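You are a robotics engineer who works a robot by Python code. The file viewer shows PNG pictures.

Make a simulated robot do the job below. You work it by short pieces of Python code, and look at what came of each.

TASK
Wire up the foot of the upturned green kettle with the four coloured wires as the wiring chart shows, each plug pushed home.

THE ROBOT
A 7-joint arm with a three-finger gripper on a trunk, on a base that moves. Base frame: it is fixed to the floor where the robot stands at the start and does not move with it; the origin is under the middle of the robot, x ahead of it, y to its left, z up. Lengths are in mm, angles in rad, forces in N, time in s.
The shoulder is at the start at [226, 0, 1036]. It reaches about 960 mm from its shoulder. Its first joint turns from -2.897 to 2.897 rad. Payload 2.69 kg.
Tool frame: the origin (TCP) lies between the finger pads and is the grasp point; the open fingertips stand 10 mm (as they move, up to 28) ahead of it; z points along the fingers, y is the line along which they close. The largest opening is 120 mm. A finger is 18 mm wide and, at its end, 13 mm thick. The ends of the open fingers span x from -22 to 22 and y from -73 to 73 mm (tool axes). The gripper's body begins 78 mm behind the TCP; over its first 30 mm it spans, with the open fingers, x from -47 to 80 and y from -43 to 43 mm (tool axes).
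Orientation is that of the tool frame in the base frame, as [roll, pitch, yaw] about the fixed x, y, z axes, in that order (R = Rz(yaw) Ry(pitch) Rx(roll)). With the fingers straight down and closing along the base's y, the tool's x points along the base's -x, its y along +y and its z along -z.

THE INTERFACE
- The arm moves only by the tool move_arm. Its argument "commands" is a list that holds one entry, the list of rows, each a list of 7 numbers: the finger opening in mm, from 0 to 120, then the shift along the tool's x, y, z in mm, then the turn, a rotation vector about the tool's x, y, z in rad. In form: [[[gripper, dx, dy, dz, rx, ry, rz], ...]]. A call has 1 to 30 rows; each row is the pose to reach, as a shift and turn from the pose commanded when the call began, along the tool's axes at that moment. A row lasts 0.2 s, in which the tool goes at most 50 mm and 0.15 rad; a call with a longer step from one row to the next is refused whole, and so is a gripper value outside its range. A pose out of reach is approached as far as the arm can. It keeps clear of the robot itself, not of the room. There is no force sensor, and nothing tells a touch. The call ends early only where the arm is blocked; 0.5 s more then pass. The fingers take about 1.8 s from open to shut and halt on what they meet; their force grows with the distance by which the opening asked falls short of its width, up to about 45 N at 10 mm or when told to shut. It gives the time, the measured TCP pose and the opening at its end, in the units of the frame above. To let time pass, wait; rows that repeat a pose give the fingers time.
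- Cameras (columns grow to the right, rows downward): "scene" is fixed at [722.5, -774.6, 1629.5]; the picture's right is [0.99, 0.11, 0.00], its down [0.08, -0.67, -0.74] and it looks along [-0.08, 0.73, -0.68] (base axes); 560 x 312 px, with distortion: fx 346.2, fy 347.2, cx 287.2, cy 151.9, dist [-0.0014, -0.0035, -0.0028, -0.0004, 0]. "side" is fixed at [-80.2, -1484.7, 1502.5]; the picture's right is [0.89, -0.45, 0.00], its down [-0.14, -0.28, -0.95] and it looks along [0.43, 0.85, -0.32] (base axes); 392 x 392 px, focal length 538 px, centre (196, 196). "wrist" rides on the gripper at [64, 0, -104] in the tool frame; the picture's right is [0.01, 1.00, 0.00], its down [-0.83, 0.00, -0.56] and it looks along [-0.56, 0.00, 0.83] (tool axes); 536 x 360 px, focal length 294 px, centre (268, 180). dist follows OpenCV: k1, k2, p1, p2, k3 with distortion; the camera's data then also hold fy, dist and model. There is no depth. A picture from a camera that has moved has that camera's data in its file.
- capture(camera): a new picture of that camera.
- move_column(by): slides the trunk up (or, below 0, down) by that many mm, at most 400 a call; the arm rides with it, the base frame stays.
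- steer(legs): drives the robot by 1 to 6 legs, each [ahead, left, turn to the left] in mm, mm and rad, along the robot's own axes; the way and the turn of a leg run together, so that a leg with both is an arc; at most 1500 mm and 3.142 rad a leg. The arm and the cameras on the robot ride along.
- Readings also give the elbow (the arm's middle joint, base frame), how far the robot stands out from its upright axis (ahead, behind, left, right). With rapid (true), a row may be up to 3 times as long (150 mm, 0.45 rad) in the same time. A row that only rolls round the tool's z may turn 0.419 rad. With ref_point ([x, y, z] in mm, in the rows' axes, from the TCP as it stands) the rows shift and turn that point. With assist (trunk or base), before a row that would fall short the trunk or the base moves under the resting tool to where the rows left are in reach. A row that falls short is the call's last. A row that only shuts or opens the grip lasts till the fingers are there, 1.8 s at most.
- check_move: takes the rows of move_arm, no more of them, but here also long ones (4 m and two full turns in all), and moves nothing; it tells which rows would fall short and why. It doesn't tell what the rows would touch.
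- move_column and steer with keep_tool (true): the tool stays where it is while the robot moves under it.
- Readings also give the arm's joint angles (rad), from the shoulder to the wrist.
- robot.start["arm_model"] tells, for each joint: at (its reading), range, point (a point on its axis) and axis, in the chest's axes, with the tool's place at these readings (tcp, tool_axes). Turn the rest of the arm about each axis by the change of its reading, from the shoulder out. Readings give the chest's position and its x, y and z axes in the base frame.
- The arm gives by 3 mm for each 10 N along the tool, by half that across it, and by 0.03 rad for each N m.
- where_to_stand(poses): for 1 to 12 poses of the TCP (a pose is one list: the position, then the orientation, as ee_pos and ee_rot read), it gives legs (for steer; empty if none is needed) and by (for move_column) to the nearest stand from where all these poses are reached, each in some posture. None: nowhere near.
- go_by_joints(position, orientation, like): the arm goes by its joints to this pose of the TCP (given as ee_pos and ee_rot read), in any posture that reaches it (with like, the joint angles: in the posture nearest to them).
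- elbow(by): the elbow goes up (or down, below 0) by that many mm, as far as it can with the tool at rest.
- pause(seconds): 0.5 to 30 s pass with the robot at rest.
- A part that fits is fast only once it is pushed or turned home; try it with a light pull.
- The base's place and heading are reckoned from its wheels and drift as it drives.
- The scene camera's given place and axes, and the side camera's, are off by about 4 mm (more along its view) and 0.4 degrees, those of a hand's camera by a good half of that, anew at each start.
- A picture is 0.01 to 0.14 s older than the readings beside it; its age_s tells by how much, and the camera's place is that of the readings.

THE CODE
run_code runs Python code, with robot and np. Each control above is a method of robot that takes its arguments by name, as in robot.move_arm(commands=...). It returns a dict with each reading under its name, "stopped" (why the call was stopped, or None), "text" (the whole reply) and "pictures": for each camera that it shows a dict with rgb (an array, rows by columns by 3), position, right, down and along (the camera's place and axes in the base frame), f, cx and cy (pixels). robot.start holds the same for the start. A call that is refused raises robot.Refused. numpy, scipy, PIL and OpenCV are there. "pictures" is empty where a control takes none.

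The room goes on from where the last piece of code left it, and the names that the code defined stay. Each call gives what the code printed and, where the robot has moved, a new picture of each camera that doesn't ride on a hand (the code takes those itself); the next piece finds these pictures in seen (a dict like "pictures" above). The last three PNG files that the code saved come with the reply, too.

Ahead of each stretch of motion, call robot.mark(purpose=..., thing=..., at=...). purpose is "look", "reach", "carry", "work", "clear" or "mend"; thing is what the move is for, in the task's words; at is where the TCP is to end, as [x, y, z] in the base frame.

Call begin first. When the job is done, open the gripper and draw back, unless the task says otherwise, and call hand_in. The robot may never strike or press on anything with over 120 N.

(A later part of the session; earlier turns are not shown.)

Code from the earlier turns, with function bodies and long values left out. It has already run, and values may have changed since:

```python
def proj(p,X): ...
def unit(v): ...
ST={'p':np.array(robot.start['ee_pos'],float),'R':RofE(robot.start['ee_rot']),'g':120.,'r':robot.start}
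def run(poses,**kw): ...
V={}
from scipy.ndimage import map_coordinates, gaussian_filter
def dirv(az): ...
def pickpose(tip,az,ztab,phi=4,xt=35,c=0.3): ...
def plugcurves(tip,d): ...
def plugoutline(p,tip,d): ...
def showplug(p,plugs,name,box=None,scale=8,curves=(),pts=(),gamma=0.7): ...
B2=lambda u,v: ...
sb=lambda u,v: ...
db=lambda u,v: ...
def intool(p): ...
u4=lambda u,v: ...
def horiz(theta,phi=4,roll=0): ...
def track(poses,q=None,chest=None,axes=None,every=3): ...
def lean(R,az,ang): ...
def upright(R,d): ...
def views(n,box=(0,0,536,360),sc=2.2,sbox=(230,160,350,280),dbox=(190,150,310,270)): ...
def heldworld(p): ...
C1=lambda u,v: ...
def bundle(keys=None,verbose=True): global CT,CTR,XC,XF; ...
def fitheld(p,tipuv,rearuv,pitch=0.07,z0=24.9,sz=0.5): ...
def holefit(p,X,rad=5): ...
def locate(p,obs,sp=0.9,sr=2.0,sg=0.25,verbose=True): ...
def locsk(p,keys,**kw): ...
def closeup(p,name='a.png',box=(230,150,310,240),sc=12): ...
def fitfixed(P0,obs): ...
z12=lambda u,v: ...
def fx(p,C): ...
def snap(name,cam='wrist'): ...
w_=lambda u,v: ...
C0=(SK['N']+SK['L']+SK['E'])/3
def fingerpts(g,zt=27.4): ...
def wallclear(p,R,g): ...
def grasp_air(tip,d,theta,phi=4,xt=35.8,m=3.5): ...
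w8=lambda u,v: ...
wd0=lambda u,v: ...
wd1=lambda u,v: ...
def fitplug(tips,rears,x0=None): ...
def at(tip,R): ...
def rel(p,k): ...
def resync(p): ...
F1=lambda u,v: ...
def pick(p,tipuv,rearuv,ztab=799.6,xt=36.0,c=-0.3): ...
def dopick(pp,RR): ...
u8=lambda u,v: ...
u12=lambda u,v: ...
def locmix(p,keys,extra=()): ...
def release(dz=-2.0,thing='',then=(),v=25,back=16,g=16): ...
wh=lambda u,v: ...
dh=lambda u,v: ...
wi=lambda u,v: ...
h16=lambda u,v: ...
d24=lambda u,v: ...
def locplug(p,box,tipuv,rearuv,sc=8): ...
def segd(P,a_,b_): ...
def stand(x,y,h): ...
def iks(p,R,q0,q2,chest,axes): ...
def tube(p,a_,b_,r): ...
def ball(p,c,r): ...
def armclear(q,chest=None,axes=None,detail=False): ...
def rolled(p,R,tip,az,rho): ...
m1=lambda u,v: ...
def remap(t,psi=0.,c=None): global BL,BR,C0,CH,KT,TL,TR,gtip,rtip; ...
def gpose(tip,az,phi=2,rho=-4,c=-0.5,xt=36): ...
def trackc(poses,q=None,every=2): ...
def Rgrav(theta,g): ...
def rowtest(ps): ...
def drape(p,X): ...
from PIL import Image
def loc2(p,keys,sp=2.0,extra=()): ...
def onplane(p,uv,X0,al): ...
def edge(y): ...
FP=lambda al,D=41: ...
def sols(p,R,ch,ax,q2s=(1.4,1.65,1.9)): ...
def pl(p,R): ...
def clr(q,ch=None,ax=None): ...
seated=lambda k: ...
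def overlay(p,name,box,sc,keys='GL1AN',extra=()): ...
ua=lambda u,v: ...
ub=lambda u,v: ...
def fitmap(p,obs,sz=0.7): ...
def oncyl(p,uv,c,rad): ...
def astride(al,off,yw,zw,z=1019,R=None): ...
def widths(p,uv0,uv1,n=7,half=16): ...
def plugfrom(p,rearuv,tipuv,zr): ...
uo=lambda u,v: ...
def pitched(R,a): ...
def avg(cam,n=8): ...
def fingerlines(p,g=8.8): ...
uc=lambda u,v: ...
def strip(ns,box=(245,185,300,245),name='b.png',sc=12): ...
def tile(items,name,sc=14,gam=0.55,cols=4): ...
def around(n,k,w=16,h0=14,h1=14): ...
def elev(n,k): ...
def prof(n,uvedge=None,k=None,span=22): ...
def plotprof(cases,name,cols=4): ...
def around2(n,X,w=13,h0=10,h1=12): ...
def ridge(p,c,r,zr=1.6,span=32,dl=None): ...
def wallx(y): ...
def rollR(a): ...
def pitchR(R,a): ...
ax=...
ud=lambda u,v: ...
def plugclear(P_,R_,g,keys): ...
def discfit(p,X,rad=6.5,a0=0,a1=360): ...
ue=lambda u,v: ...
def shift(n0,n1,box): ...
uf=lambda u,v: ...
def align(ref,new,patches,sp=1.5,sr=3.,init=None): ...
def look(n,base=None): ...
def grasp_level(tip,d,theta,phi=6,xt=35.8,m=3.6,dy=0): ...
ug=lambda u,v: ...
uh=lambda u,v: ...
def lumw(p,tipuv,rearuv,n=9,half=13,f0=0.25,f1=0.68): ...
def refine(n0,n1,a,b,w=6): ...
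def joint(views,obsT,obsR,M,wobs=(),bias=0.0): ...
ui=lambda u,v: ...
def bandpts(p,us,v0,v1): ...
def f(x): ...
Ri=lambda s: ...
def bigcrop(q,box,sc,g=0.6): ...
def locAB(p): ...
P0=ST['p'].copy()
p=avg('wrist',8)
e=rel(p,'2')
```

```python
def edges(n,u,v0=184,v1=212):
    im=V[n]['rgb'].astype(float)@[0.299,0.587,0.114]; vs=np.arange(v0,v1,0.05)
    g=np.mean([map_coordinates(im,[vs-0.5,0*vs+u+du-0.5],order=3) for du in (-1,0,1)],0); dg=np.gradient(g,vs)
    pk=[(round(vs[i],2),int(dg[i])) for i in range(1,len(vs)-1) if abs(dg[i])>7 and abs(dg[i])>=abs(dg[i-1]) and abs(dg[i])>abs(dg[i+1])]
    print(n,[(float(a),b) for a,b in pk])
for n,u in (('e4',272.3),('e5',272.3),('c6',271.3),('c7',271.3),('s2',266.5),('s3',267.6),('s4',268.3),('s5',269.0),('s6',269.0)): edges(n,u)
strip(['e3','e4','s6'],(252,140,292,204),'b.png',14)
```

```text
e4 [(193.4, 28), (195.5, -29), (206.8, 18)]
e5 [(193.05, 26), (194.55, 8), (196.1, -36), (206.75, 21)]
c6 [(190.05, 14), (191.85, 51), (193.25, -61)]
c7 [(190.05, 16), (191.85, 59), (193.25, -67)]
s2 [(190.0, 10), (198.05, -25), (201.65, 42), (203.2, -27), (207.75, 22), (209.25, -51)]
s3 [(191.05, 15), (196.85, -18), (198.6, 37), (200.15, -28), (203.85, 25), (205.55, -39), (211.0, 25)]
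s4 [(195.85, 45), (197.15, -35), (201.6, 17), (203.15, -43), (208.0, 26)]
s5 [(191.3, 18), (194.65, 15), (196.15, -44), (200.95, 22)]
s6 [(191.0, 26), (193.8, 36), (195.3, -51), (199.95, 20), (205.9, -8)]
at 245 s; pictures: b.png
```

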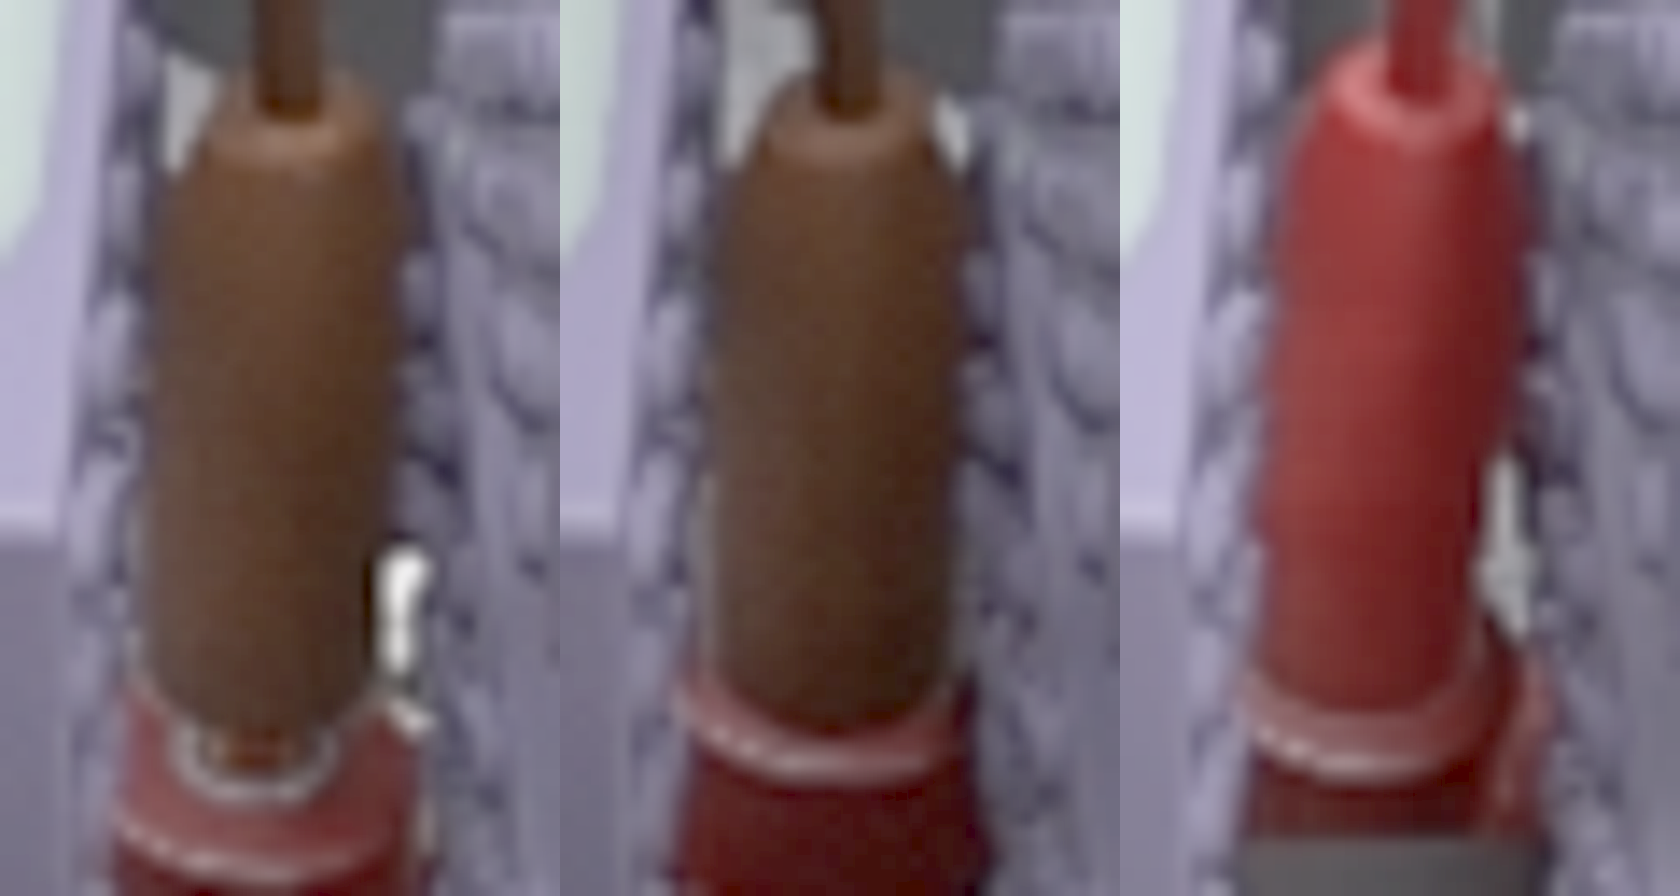

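```python
P0=ST['p'].copy(); bk=np.array([-0.7,-1.9,0])
r=run([(P0+bk*0.6+[0,0,1.0],ST['R'],ST['g']),(P0+bk+[0,0,0.8],ST['R'],ST['g']),(P0+bk+[0,0,0.3],ST['R'],ST['g'])])
p=avg('wrist',8); V['s7']=p
locAB(p); e=rel(p,'2'); print('right',e@dirv(-18),'fwd',e@dirv(72),heldworld(p)[1])
print('plug shift',shift('s2','s7',(264,140,280,156)))
edges('s6',269); edges('s7',269)
strip(['s5','s6','s7'],(252,140,292,204),'b.png',14)
```

```text
t 246.2 pos [ 689.4 -388.  1029.1] err [-0.82 -1.25  5.39] roterr(mrad) [19.41 -9.61 -5.64] g 9.5 stopped None
  q [1.382, 1.524, -1.478, 2.009, -0.379, 0.654, -1.326] elbow [303.4, -787.6, 1023.4] chest [100.8, -444.0, 1039.4]
pose shift [ 0.59  0.3   0.49  2.1   0.05 -3.18] resid [ 0.17 -0.13 -0.07  0.03]

tip-socket [-0.81 -1.06 -8.25] offset [-0.56 -1.64  6.53]
right -0.4479234712799162 fwd -1.2583282683045383 [ 0.02  0.01 -1.  ]
plug shift [-0.9  -0.21]
s6 [(191.0, 26), (193.8, 36), (195.3, -51), (199.95, 20), (205.9, -8)]
s7 [(189.95, 28), (191.85, 30), (193.35, -47), (198.05, 17), (203.9, -10)]
at 246 s; pictures: scene, side, b.png
```

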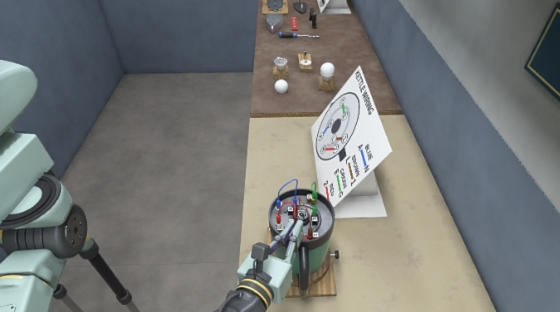

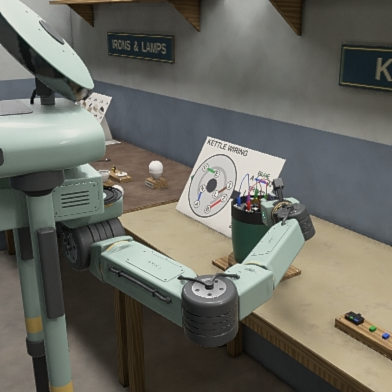

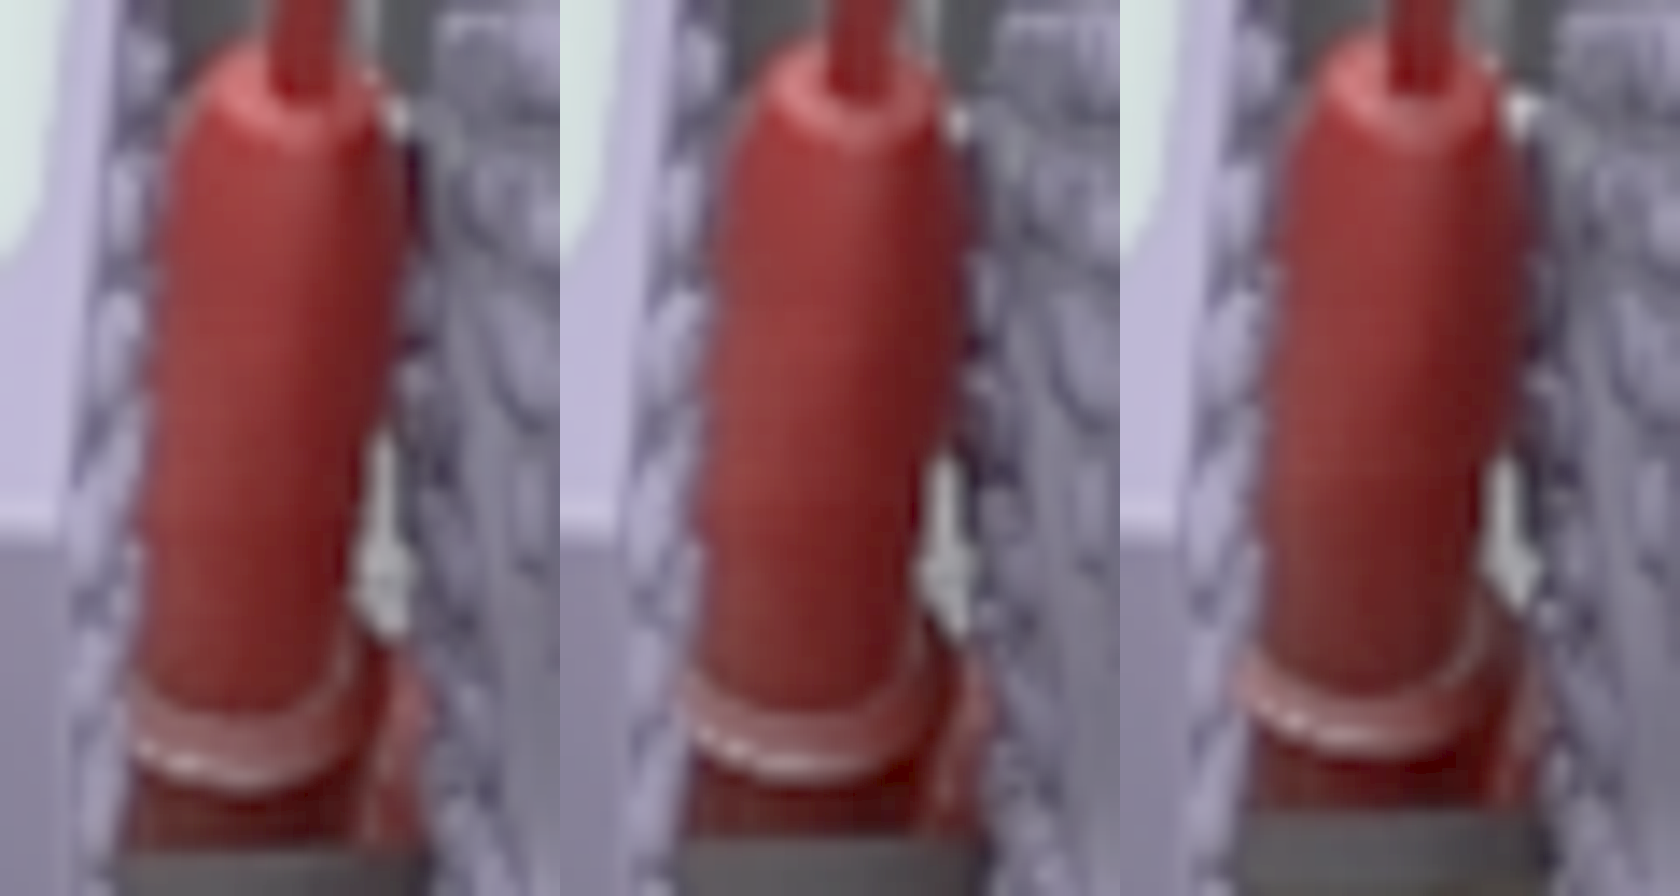

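```python
P0=ST['p'].copy()
r=run([(P0+[0,-0.2,-1.3],ST['R'],ST['g'])])
p=avg('wrist',8); V['s8']=p; edges('s8',269)
print(shift('s7','s8',(180,166,198,184)),shift('s7','s8',(264,140,280,156)))
strip(['s6','s7','s8'],(252,140,292,204),'b.png',14)
```

```text
t 246.6 pos [ 689.4 -388.  1029.1] err [-0.82 -1.05  6.69] roterr(mrad) [ 19.66 -10.34 -10.56] g 9.5 stopped None
  q [1.382, 1.524, -1.48, 2.011, -0.38, 0.653, -1.326] elbow [304.7, -787.9, 1026.6] chest [100.7, -444.0, 1039.4]
s8 [(189.95, 29), (191.85, 31), (193.3, -49), (197.95, 19), (203.9, -10)]
[-0.04  0.01] [ 0.01 -0.02]
at 247 s; pictures: scene, side, b.png
```

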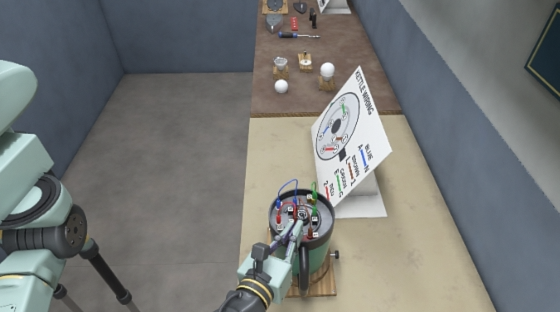

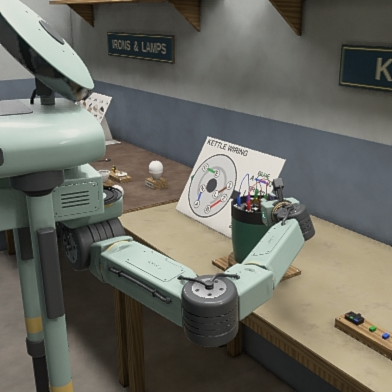

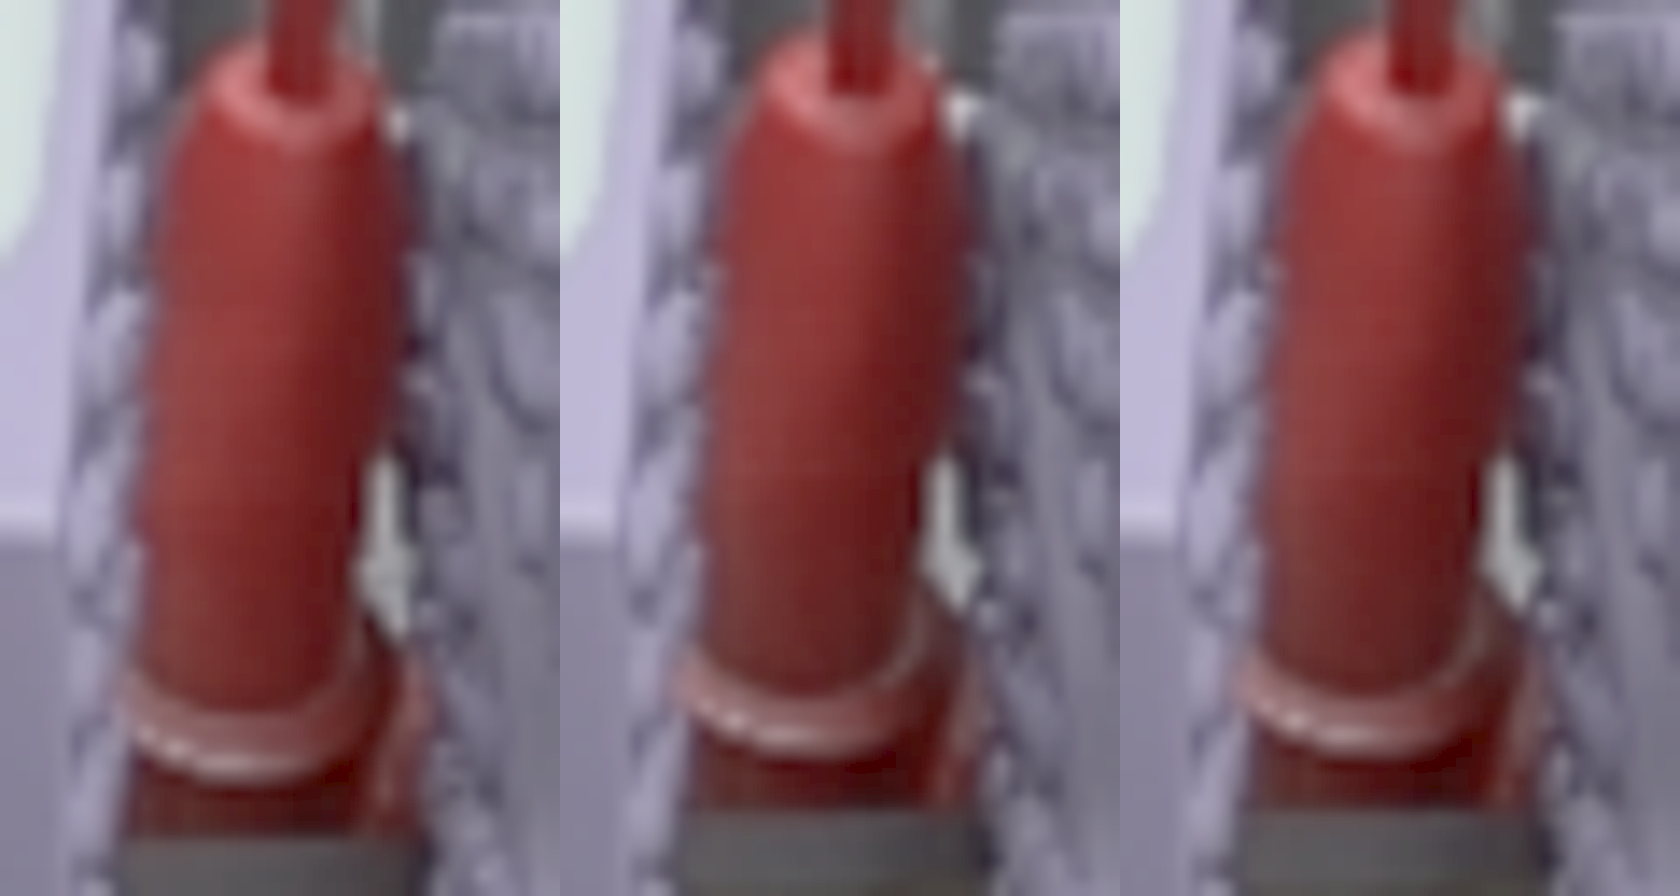

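```python
for n in V:
    q=V[n]
    if 'cmd' in q and n[0] in 'cegjnq' and q['g']<11: print(n,np.round(q['ee_p']-q['cmd'][0],1),q['ee_p'][2],end=' | ')
```

```text
c1 [-0.9 -1.6  0.7] 1072.4 | c1b [-0.9 -1.6  0.7] 1072.4 | c2 [-1.2  1.   0.8] 1042.3 | c3 [-1.1 -0.5  0.8] 1038.7 | c4 [-1.6 -0.6  2.3] 1033.2 | c5 [-0.8 -0.2  3.7] 1026.6 | c6 [-0.8 -0.3  5.6] 1026.5 | c7 [-0.4  0.  -1.6] 1026.8 | e1 [-0.2  2.2  3.1] 1050.6 | e2 [-0.4  1.8  1.5] 1039.0 | e3 [-0.9  1.3  3.1] 1033.6 | e4 [-2.3  0.6  8. ] 1029.5 | e5 [-0.3  0.6 -1.1] 1028.2 | g1 [-0.2  1.3  0.4] 1059.7 | g2 [-0.9 -0.1  0.9] 1041.3 | g2b [-0.9 -0.1  0.9] 1041.3 | g3 [-0.7 -2.1  0.2] 1040.3 | g4 [ 0.3 -0.6  2.3] 1034.0 | g5 [ 0.2 -0.3  5.5] 1027.7 | g6 [ 0.6  0.1 -1.1] 1027.8 | j1 [-0.5 -1.4 -1.1] 1045.0 | j2 [-1.6 -1.1 -0.5] 1039.2 | j3 [-2.6 -1.5 -2.2] 1035.9 | j4 [-3.6 -0.7  1.2] 1033.0 | j5 [-2.7 -1.4  5.7] 1027.5 | j6 [-2.4 -1.7 -1.9] 1027.9 | n1 [-1.8 -2.8  1.1] 1206.1 | n2 [ 2.  -0.1  0.3] 1084.5 | n3 [1.9 0.  0.4] 1084.6 | n4 [-0.5  1.8 -1.3] 1044.4 | n5 [ 0.2 -0.2 -2.5] 1037.0 | n6 [1.1 1.3 0.6] 1034.6 | n6b [1.1 1.3 0.6] 1034.6 | n7 [0.5 1.  4.8] 1026.8 | n8 [ 1.   0.6 -2.6] 1027.2 | q2 [ 0.9 -0.9  0. ] 828.2 | q3 [-0.3 -4.3 -1. ] 1130.5 | q4 [0. 0. 0.] 1132.0 | q5 [-1.3 -0.5 -0.2] 1045.9 | q6 [-0.7 -0.9 -1.4] 1036.8 | q7 [-1.  -0.4 -0.5] 1031.7 | q8 [-1.2  0.5  5.4] 1026.1 | q9 [-0.9  0.5 -3.6] 1025.9 | q10 [-0.1  0.7 -1.7] 1029.0 | q11 [-0.4  0.7 -0.2] 1039.1 | q12 [ 0.9 -0.5 -0.9] 1038.4 | q13 [-0.7 -0.9  1.6] 1033.9 | q14 [-0.  -1.1  5.8] 1026.5 | q15 [-0.2 -0.9  7.5] 1026.2 | q16 [ 0.7  0.7 -1.1] 1029.2 | q17 [-0.6  0.7  0.1] 1039.6 | q18 [-1.1 -0.3  4.9] 1025.9 | q19 [-0.9 -0.1 -1.5] 1026.1 | q20 [-0.9  0.1 -2.1] 1026.2 | q21 [-1.   0.1 -2.6] 1026.4 |
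at 247 s; pictures: none, as the robot has not moved
```

```python
P0=ST['p'].copy()
robot.mark(purpose='work',thing='red wire, plug in socket 2 (light pull)',at=[float(x) for x in P0+[0,0,9.6]])
r=run([(P0+[0,0.1*z/3,z],ST['R'],ST['g']) for z in (3.5,7,8.8,9.6)])
p=avg('wrist',8); V['s9']=p; edges('s9',269)
print(shift('s8','s9',(180,166,198,184)),shift('s8','s9',(264,140,280,156)))
strip(['s6','s8','s9'],(252,140,292,204),'b.png',14)
```

```text
t 247.5 pos [ 689.8 -387.7 1029.2] err [-0.42 -1.07 -2.81] roterr(mrad) [ 6.17  0.64 -2.01] g 9.5 stopped None
  q [1.381, 1.539, -1.477, 2.009, -0.382, 0.66, -1.311] elbow [301.4, -792.1, 1029.6] chest [101.6, -444.0, 1039.0]
s9 [(189.3, 19), (191.75, 20), (193.2, -45), (197.95, 20), (203.4, -9)]
[-0.   -0.46] [ 0.   -0.56]
at 248 s; pictures: scene, side, b.png
```

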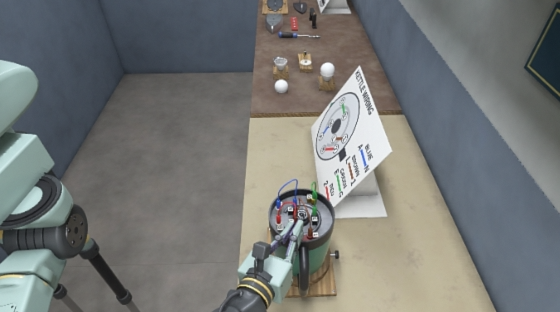

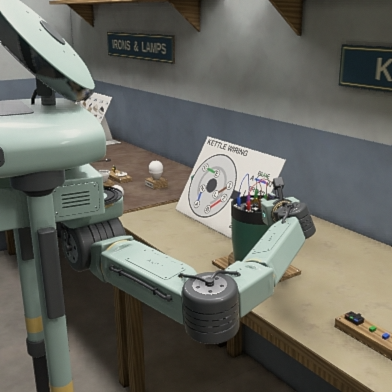

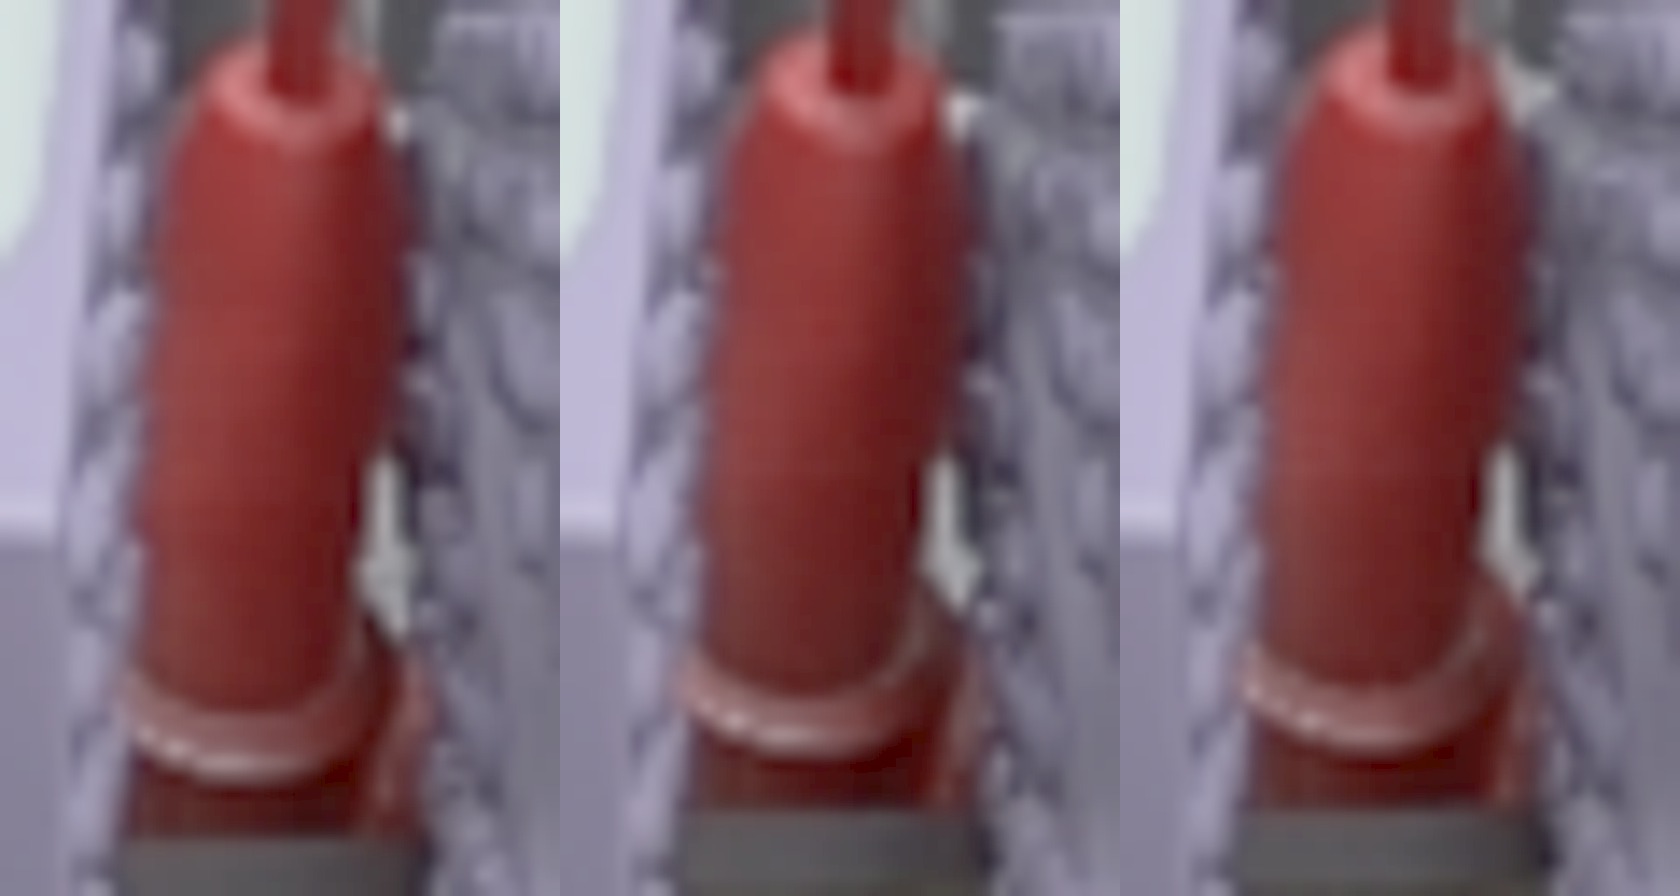

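```python
P0=ST['p'].copy()
r=run([(P0+[0,0,0.7],ST['R'],ST['g'])])
p=avg('wrist',8); V['s10']=p; edges('s10',269)
print(shift('s9','s10',(180,166,198,184)),shift('s9','s10',(264,140,280,156)))
strip(['s8','s9','s10'],(252,140,292,204),'b.png',14)
for n,u in (('q18',271.5),('q19',271.5),('q20',271.5),('q21',271.5),('j5',271),('j6',271),('n7',271),('n8',271),('g5',271),('g6',271)): edges(n,u,182,198)
```

```text
t 248.0 pos [ 689.9 -387.6 1029.3] err [-0.32 -0.97 -3.41] roterr(mrad) [ 0.41  2.32 -5.35] g 9.5 stopped None
  q [1.379, 1.545, -1.477, 2.007, -0.382, 0.661, -1.307] elbow [306.3, -787.6, 1032.8] chest [101.1, -442.0, 1038.5]
s10 [(189.4, 19), (191.8, 25), (193.2, -49), (197.95, 21), (203.95, -12)]
[ 0.04 -0.03] [-0.21 -0.14]
q18 [(185.8, -14), (187.85, 100), (190.95, -66), (193.05, 89), (195.05, -113), (197.0, 104)]
q19 [(185.75, -15), (187.75, 112), (189.45, -42), (190.8, -58), (193.05, 78), (195.05, -97), (197.05, 84)]
q20 [(185.75, -18), (187.8, 125), (190.2, -67), (193.1, 80), (195.05, -101), (197.05, 85)]
q21 [(185.75, -18), (187.75, 139), (189.45, -38), (190.95, -82), (193.2, 79), (195.1, -108), (197.2, 86)]
j5 [(190.85, 10), (191.95, -9), (192.9, 13), (194.1, -23)]
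j6 [(190.85, 10), (192.0, -9), (193.0, 8), (194.15, -14)]
n7 [(192.8, 113), (194.2, -119), (195.95, 68), (197.35, -57)]
n8 [(192.8, 102), (194.25, -102), (196.25, 55)]
g5 [(190.9, 50), (193.25, -45)]
g6 [(190.85, 65), (192.8, 9), (194.05, -52)]
at 248 s; pictures: scene, side, b.png
```

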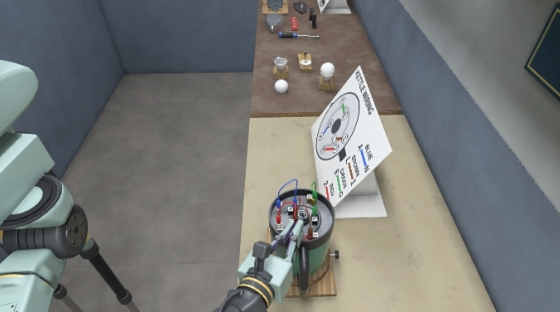

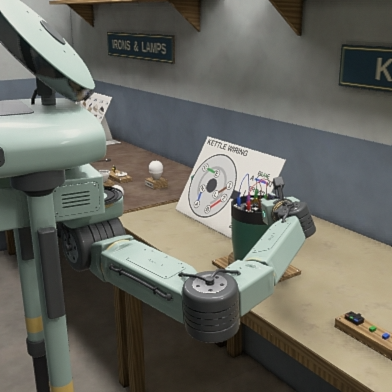

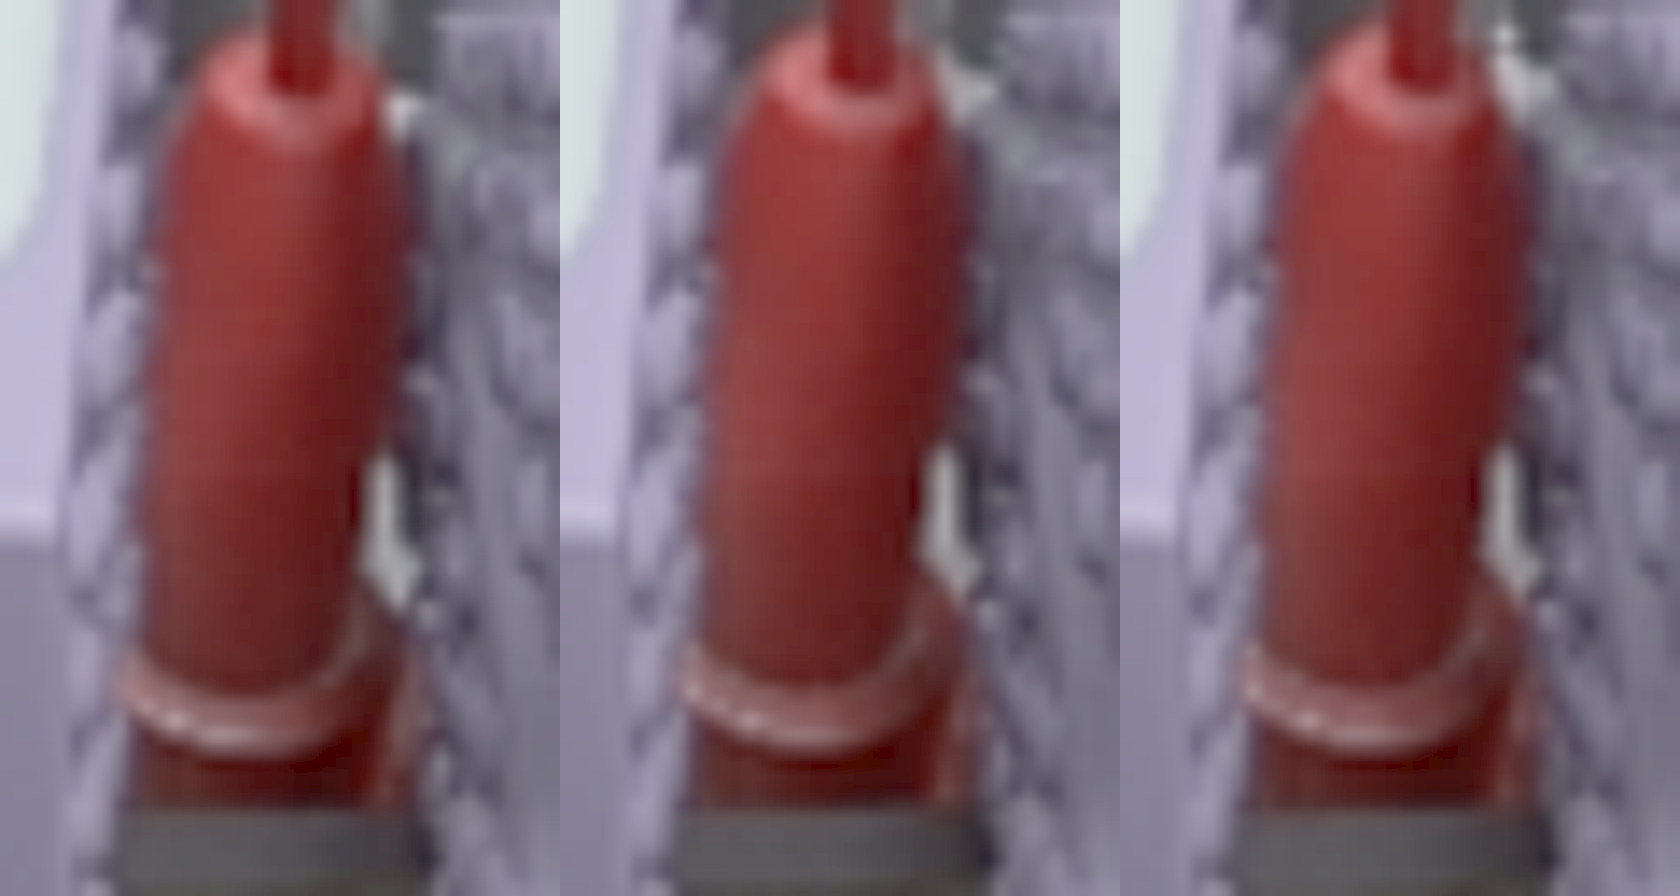

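```python
P0=ST['p'].copy(); z=ST['R'][:,2]; zh=unit([z[0],z[1],0])
Rb=horiz(72,4)
Pn=P0+[0,0,-1.7]
then=[(Pn-zh*45+[0,0,14],None,22),(Pn-zh*115+[0,0,22],Rb,80)]
ps=release(-1.7,'red wire',then,v=24,back=16,g=15)
ps=[(P0+[0,-0.3,-3.5],ST['R'],ST['g']),(P0+[0,-0.4,-6.0],ST['R'],ST['g'])]+ps
for P_,R_,g_ in ps[2:]: print(P_,round(g_),round(wallclear(P_+[0,0,-1.5],R_,g_)[0],1),plugclear(P_,R_,g_,'1LB'))
if rowtest(ps):
    robot.mark(purpose='work',thing='red wire, plug in socket 2',at=[float(x) for x in P0+[0,-0.4,-6.0]])
    r=run(ps[:3]); p=avg('wrist',6); V['s11']=p; edges('s11',269)
    strip(['s8','s10','s11'],(252,140,292,204),'b.png',14)
    rest=ps[3:]
```

```text
[ 690.22 -386.63 1031.01] 3 0.8 {'1': 10.7, 'L': 15.1, 'B': 27.0}
[ 690.22 -386.63 1031.01] 15 1.5 {'1': 5.8, 'L': 15.2, 'B': 21.2}
[ 687.82 -393.7  1033.65] 15 4.1 {'1': 11.1, 'L': 22.6, 'B': 24.0}
[ 682.64 -408.98 1038.85] 17 10.5 {'1': 26.4, 'L': 38.6, 'B': 34.0}
[ 675.66 -429.58 1045.05] 22 30.7 {'1': 48.6, 'L': 61.4, 'B': 52.8}
[ 668.45 -450.86 1047.62] 41 53.0 {'1': 70.8, 'L': 85.1, 'B': 71.9}
[ 661.23 -472.14 1050.19] 60 75.2 {'1': 93.6, 'L': 108.6, 'B': 94.1}
[ 655.82 -488.1  1052.12] 73 92.5 {'1': 110.5, 'L': 126.9, 'B': 111.2}
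[ 653.3  -495.55 1053.01] 80 100.8 {'1': 118.4, 'L': 135.2, 'B': 119.0}
every row is in reach
t 248.9 pos [ 689.7 -387.7 1029.2] err [-0.52 -1.07 -1.81] roterr(mrad) [ 4.56 -0.91 -5.91] g 9.5 stopped None
  q [1.381, 1.553, -1.484, 2.009, -0.358, 0.654, -1.328] elbow [305.0, -791.0, 1034.3] chest [100.7, -443.4, 1037.9]
s11 [(189.3, 18), (191.75, 19), (193.2, -45), (197.95, 20), (203.4, -9)]
at 249 s; pictures: scene, side, b.png
```

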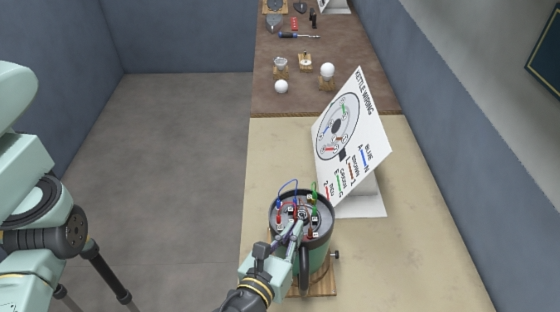

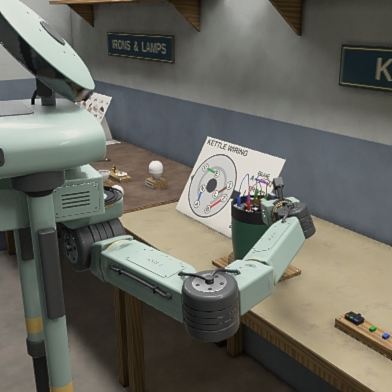

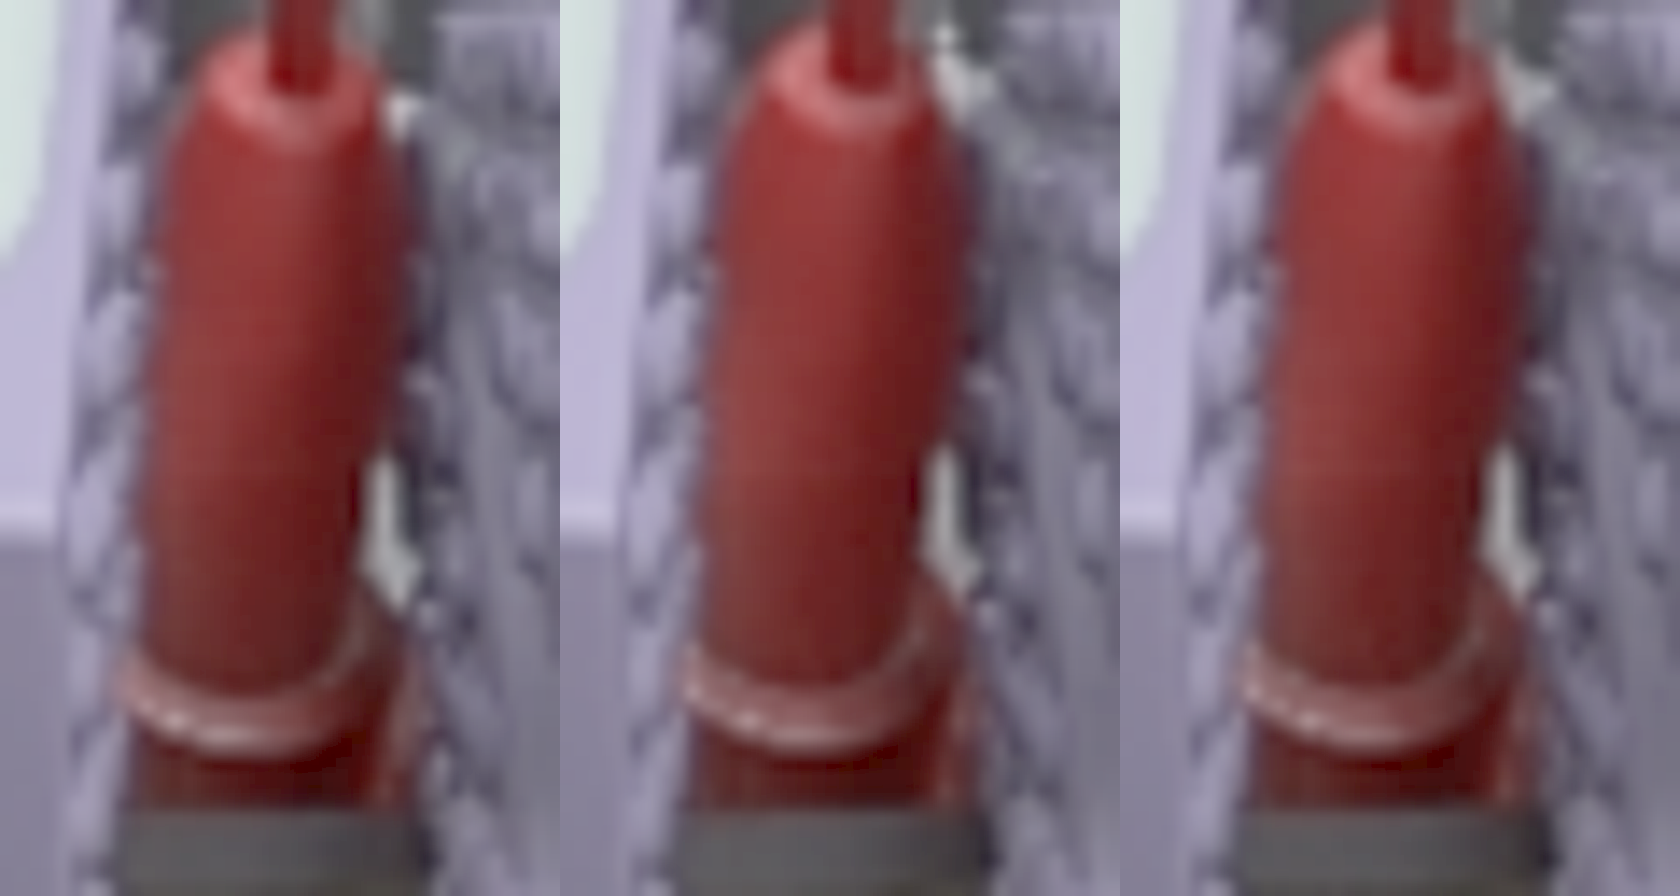

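```python
robot.mark(purpose='clear',thing='red wire',at=[float(x) for x in rest[-1][0]])
r=run(rest)
p=avg('wrist',12); V['t1']=p
Image.fromarray(p['rgb']).resize((1072,720),Image.BICUBIC).save('a.png')
c=proj(p,C0); box=(int(c[0]-105),int(c[1]-75),int(c[0]+105),int(c[1]+55)); print(box)
Image.fromarray(bigcrop(p,box,8,0.7)).save('b.png')
overlay(p,'c.png',box,8,keys='ABNLEG21')
```

```text
t 251.2 pos [ 654.6 -495.8 1051.1] err [ 1.3  -0.25 -1.91] roterr(mrad) [ 1.19  5.97 -4.26] g 80.0 stopped None
  q [1.581, 1.48, -1.431, 1.925, -0.246, 0.942, -1.311] elbow [231.5, -802.1, 1012.2] chest [100.8, -443.2, 1038.2]
(156, 25, 366, 155)
at 251 s; pictures: scene, side, a.png, b.png, c.png
```

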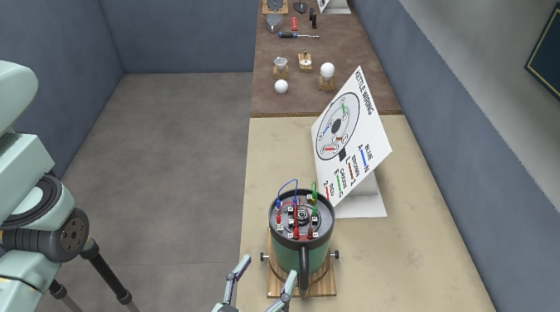

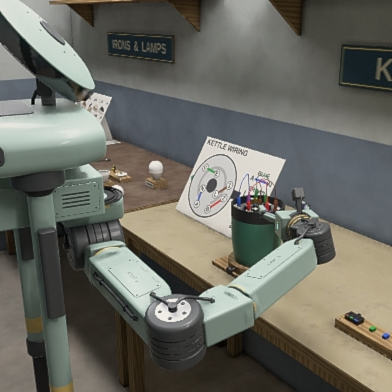

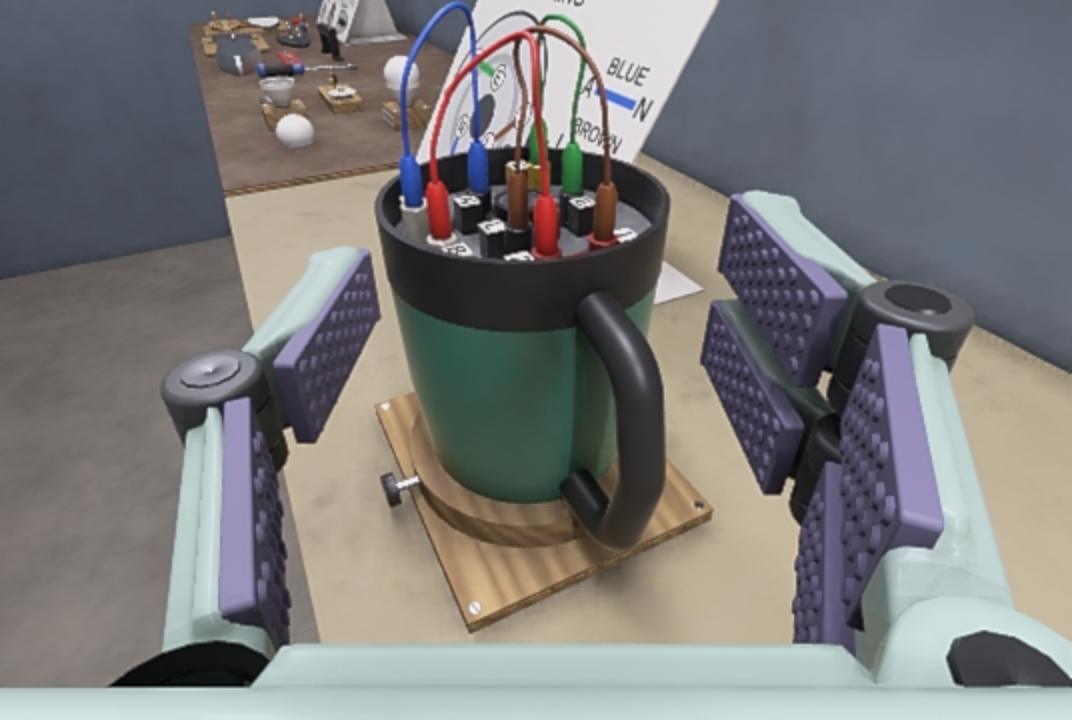

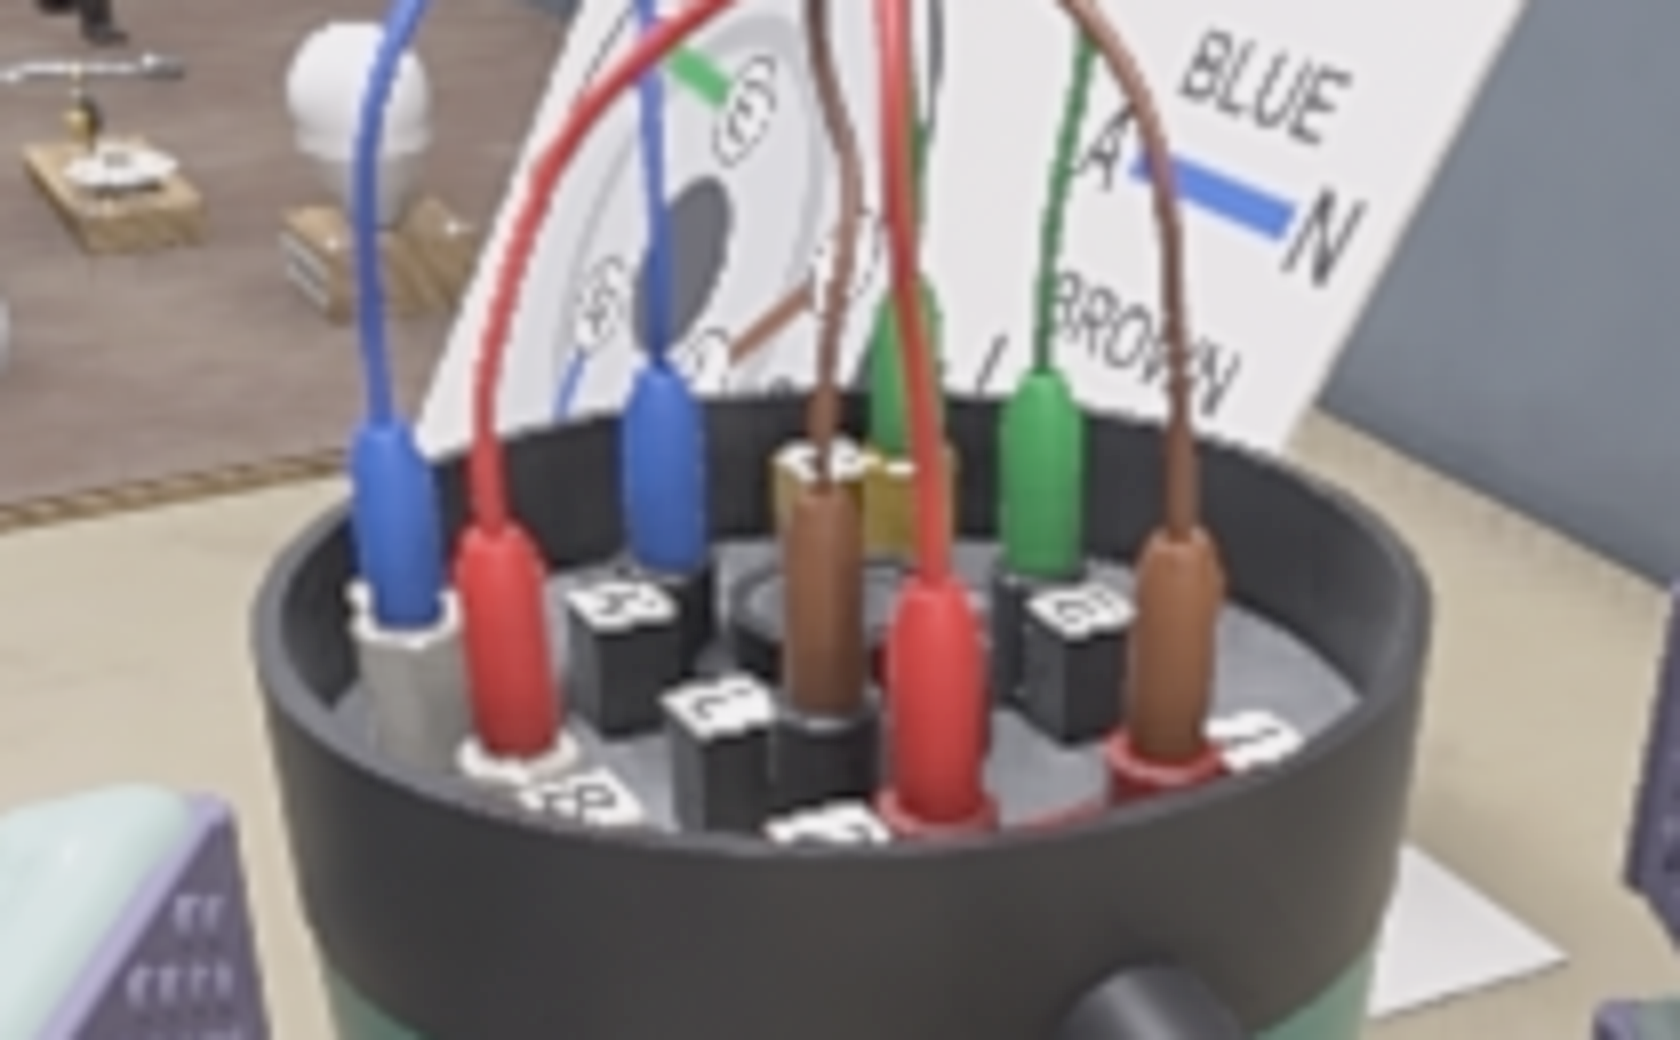

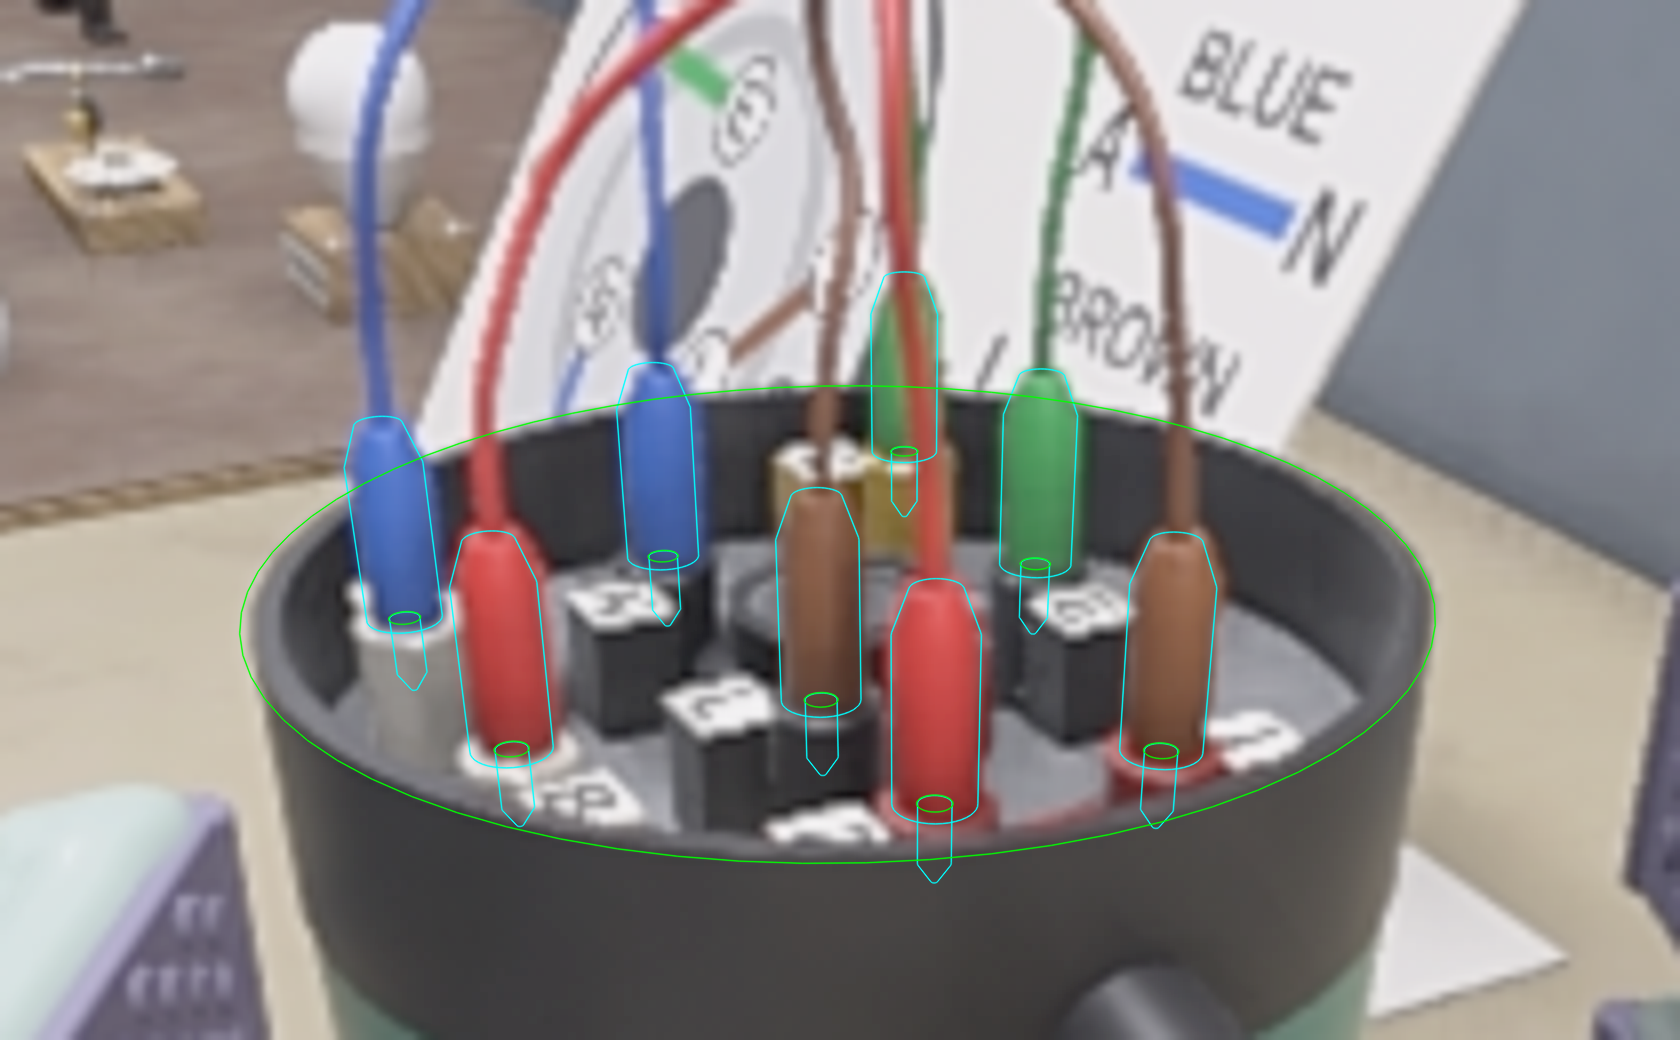

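```python
s=avg('scene',10); d_=avg('side',10)
s0=robot.start['pictures']['scene']; d0=robot.start['pictures']['side']
Image.fromarray(np.hstack([bigcrop(s0,(240,55,410,305),4,0.9),bigcrop(s,(240,55,410,305),4,0.9)])).save('a.png')
Image.fromarray(np.hstack([bigcrop(d0,(150,120,392,392),3,0.9),bigcrop(d_,(150,120,392,392),3,0.9)])).save('b.png')
Image.fromarray(np.hstack([bigcrop(V['t1'],(205,85,285,140),11,0.7),bigcrop(V['t1'],(255,85,320,140),11,0.7)])).save('c.png')
```

```text
at 251 s; pictures: a.png, b.png, c.png
```

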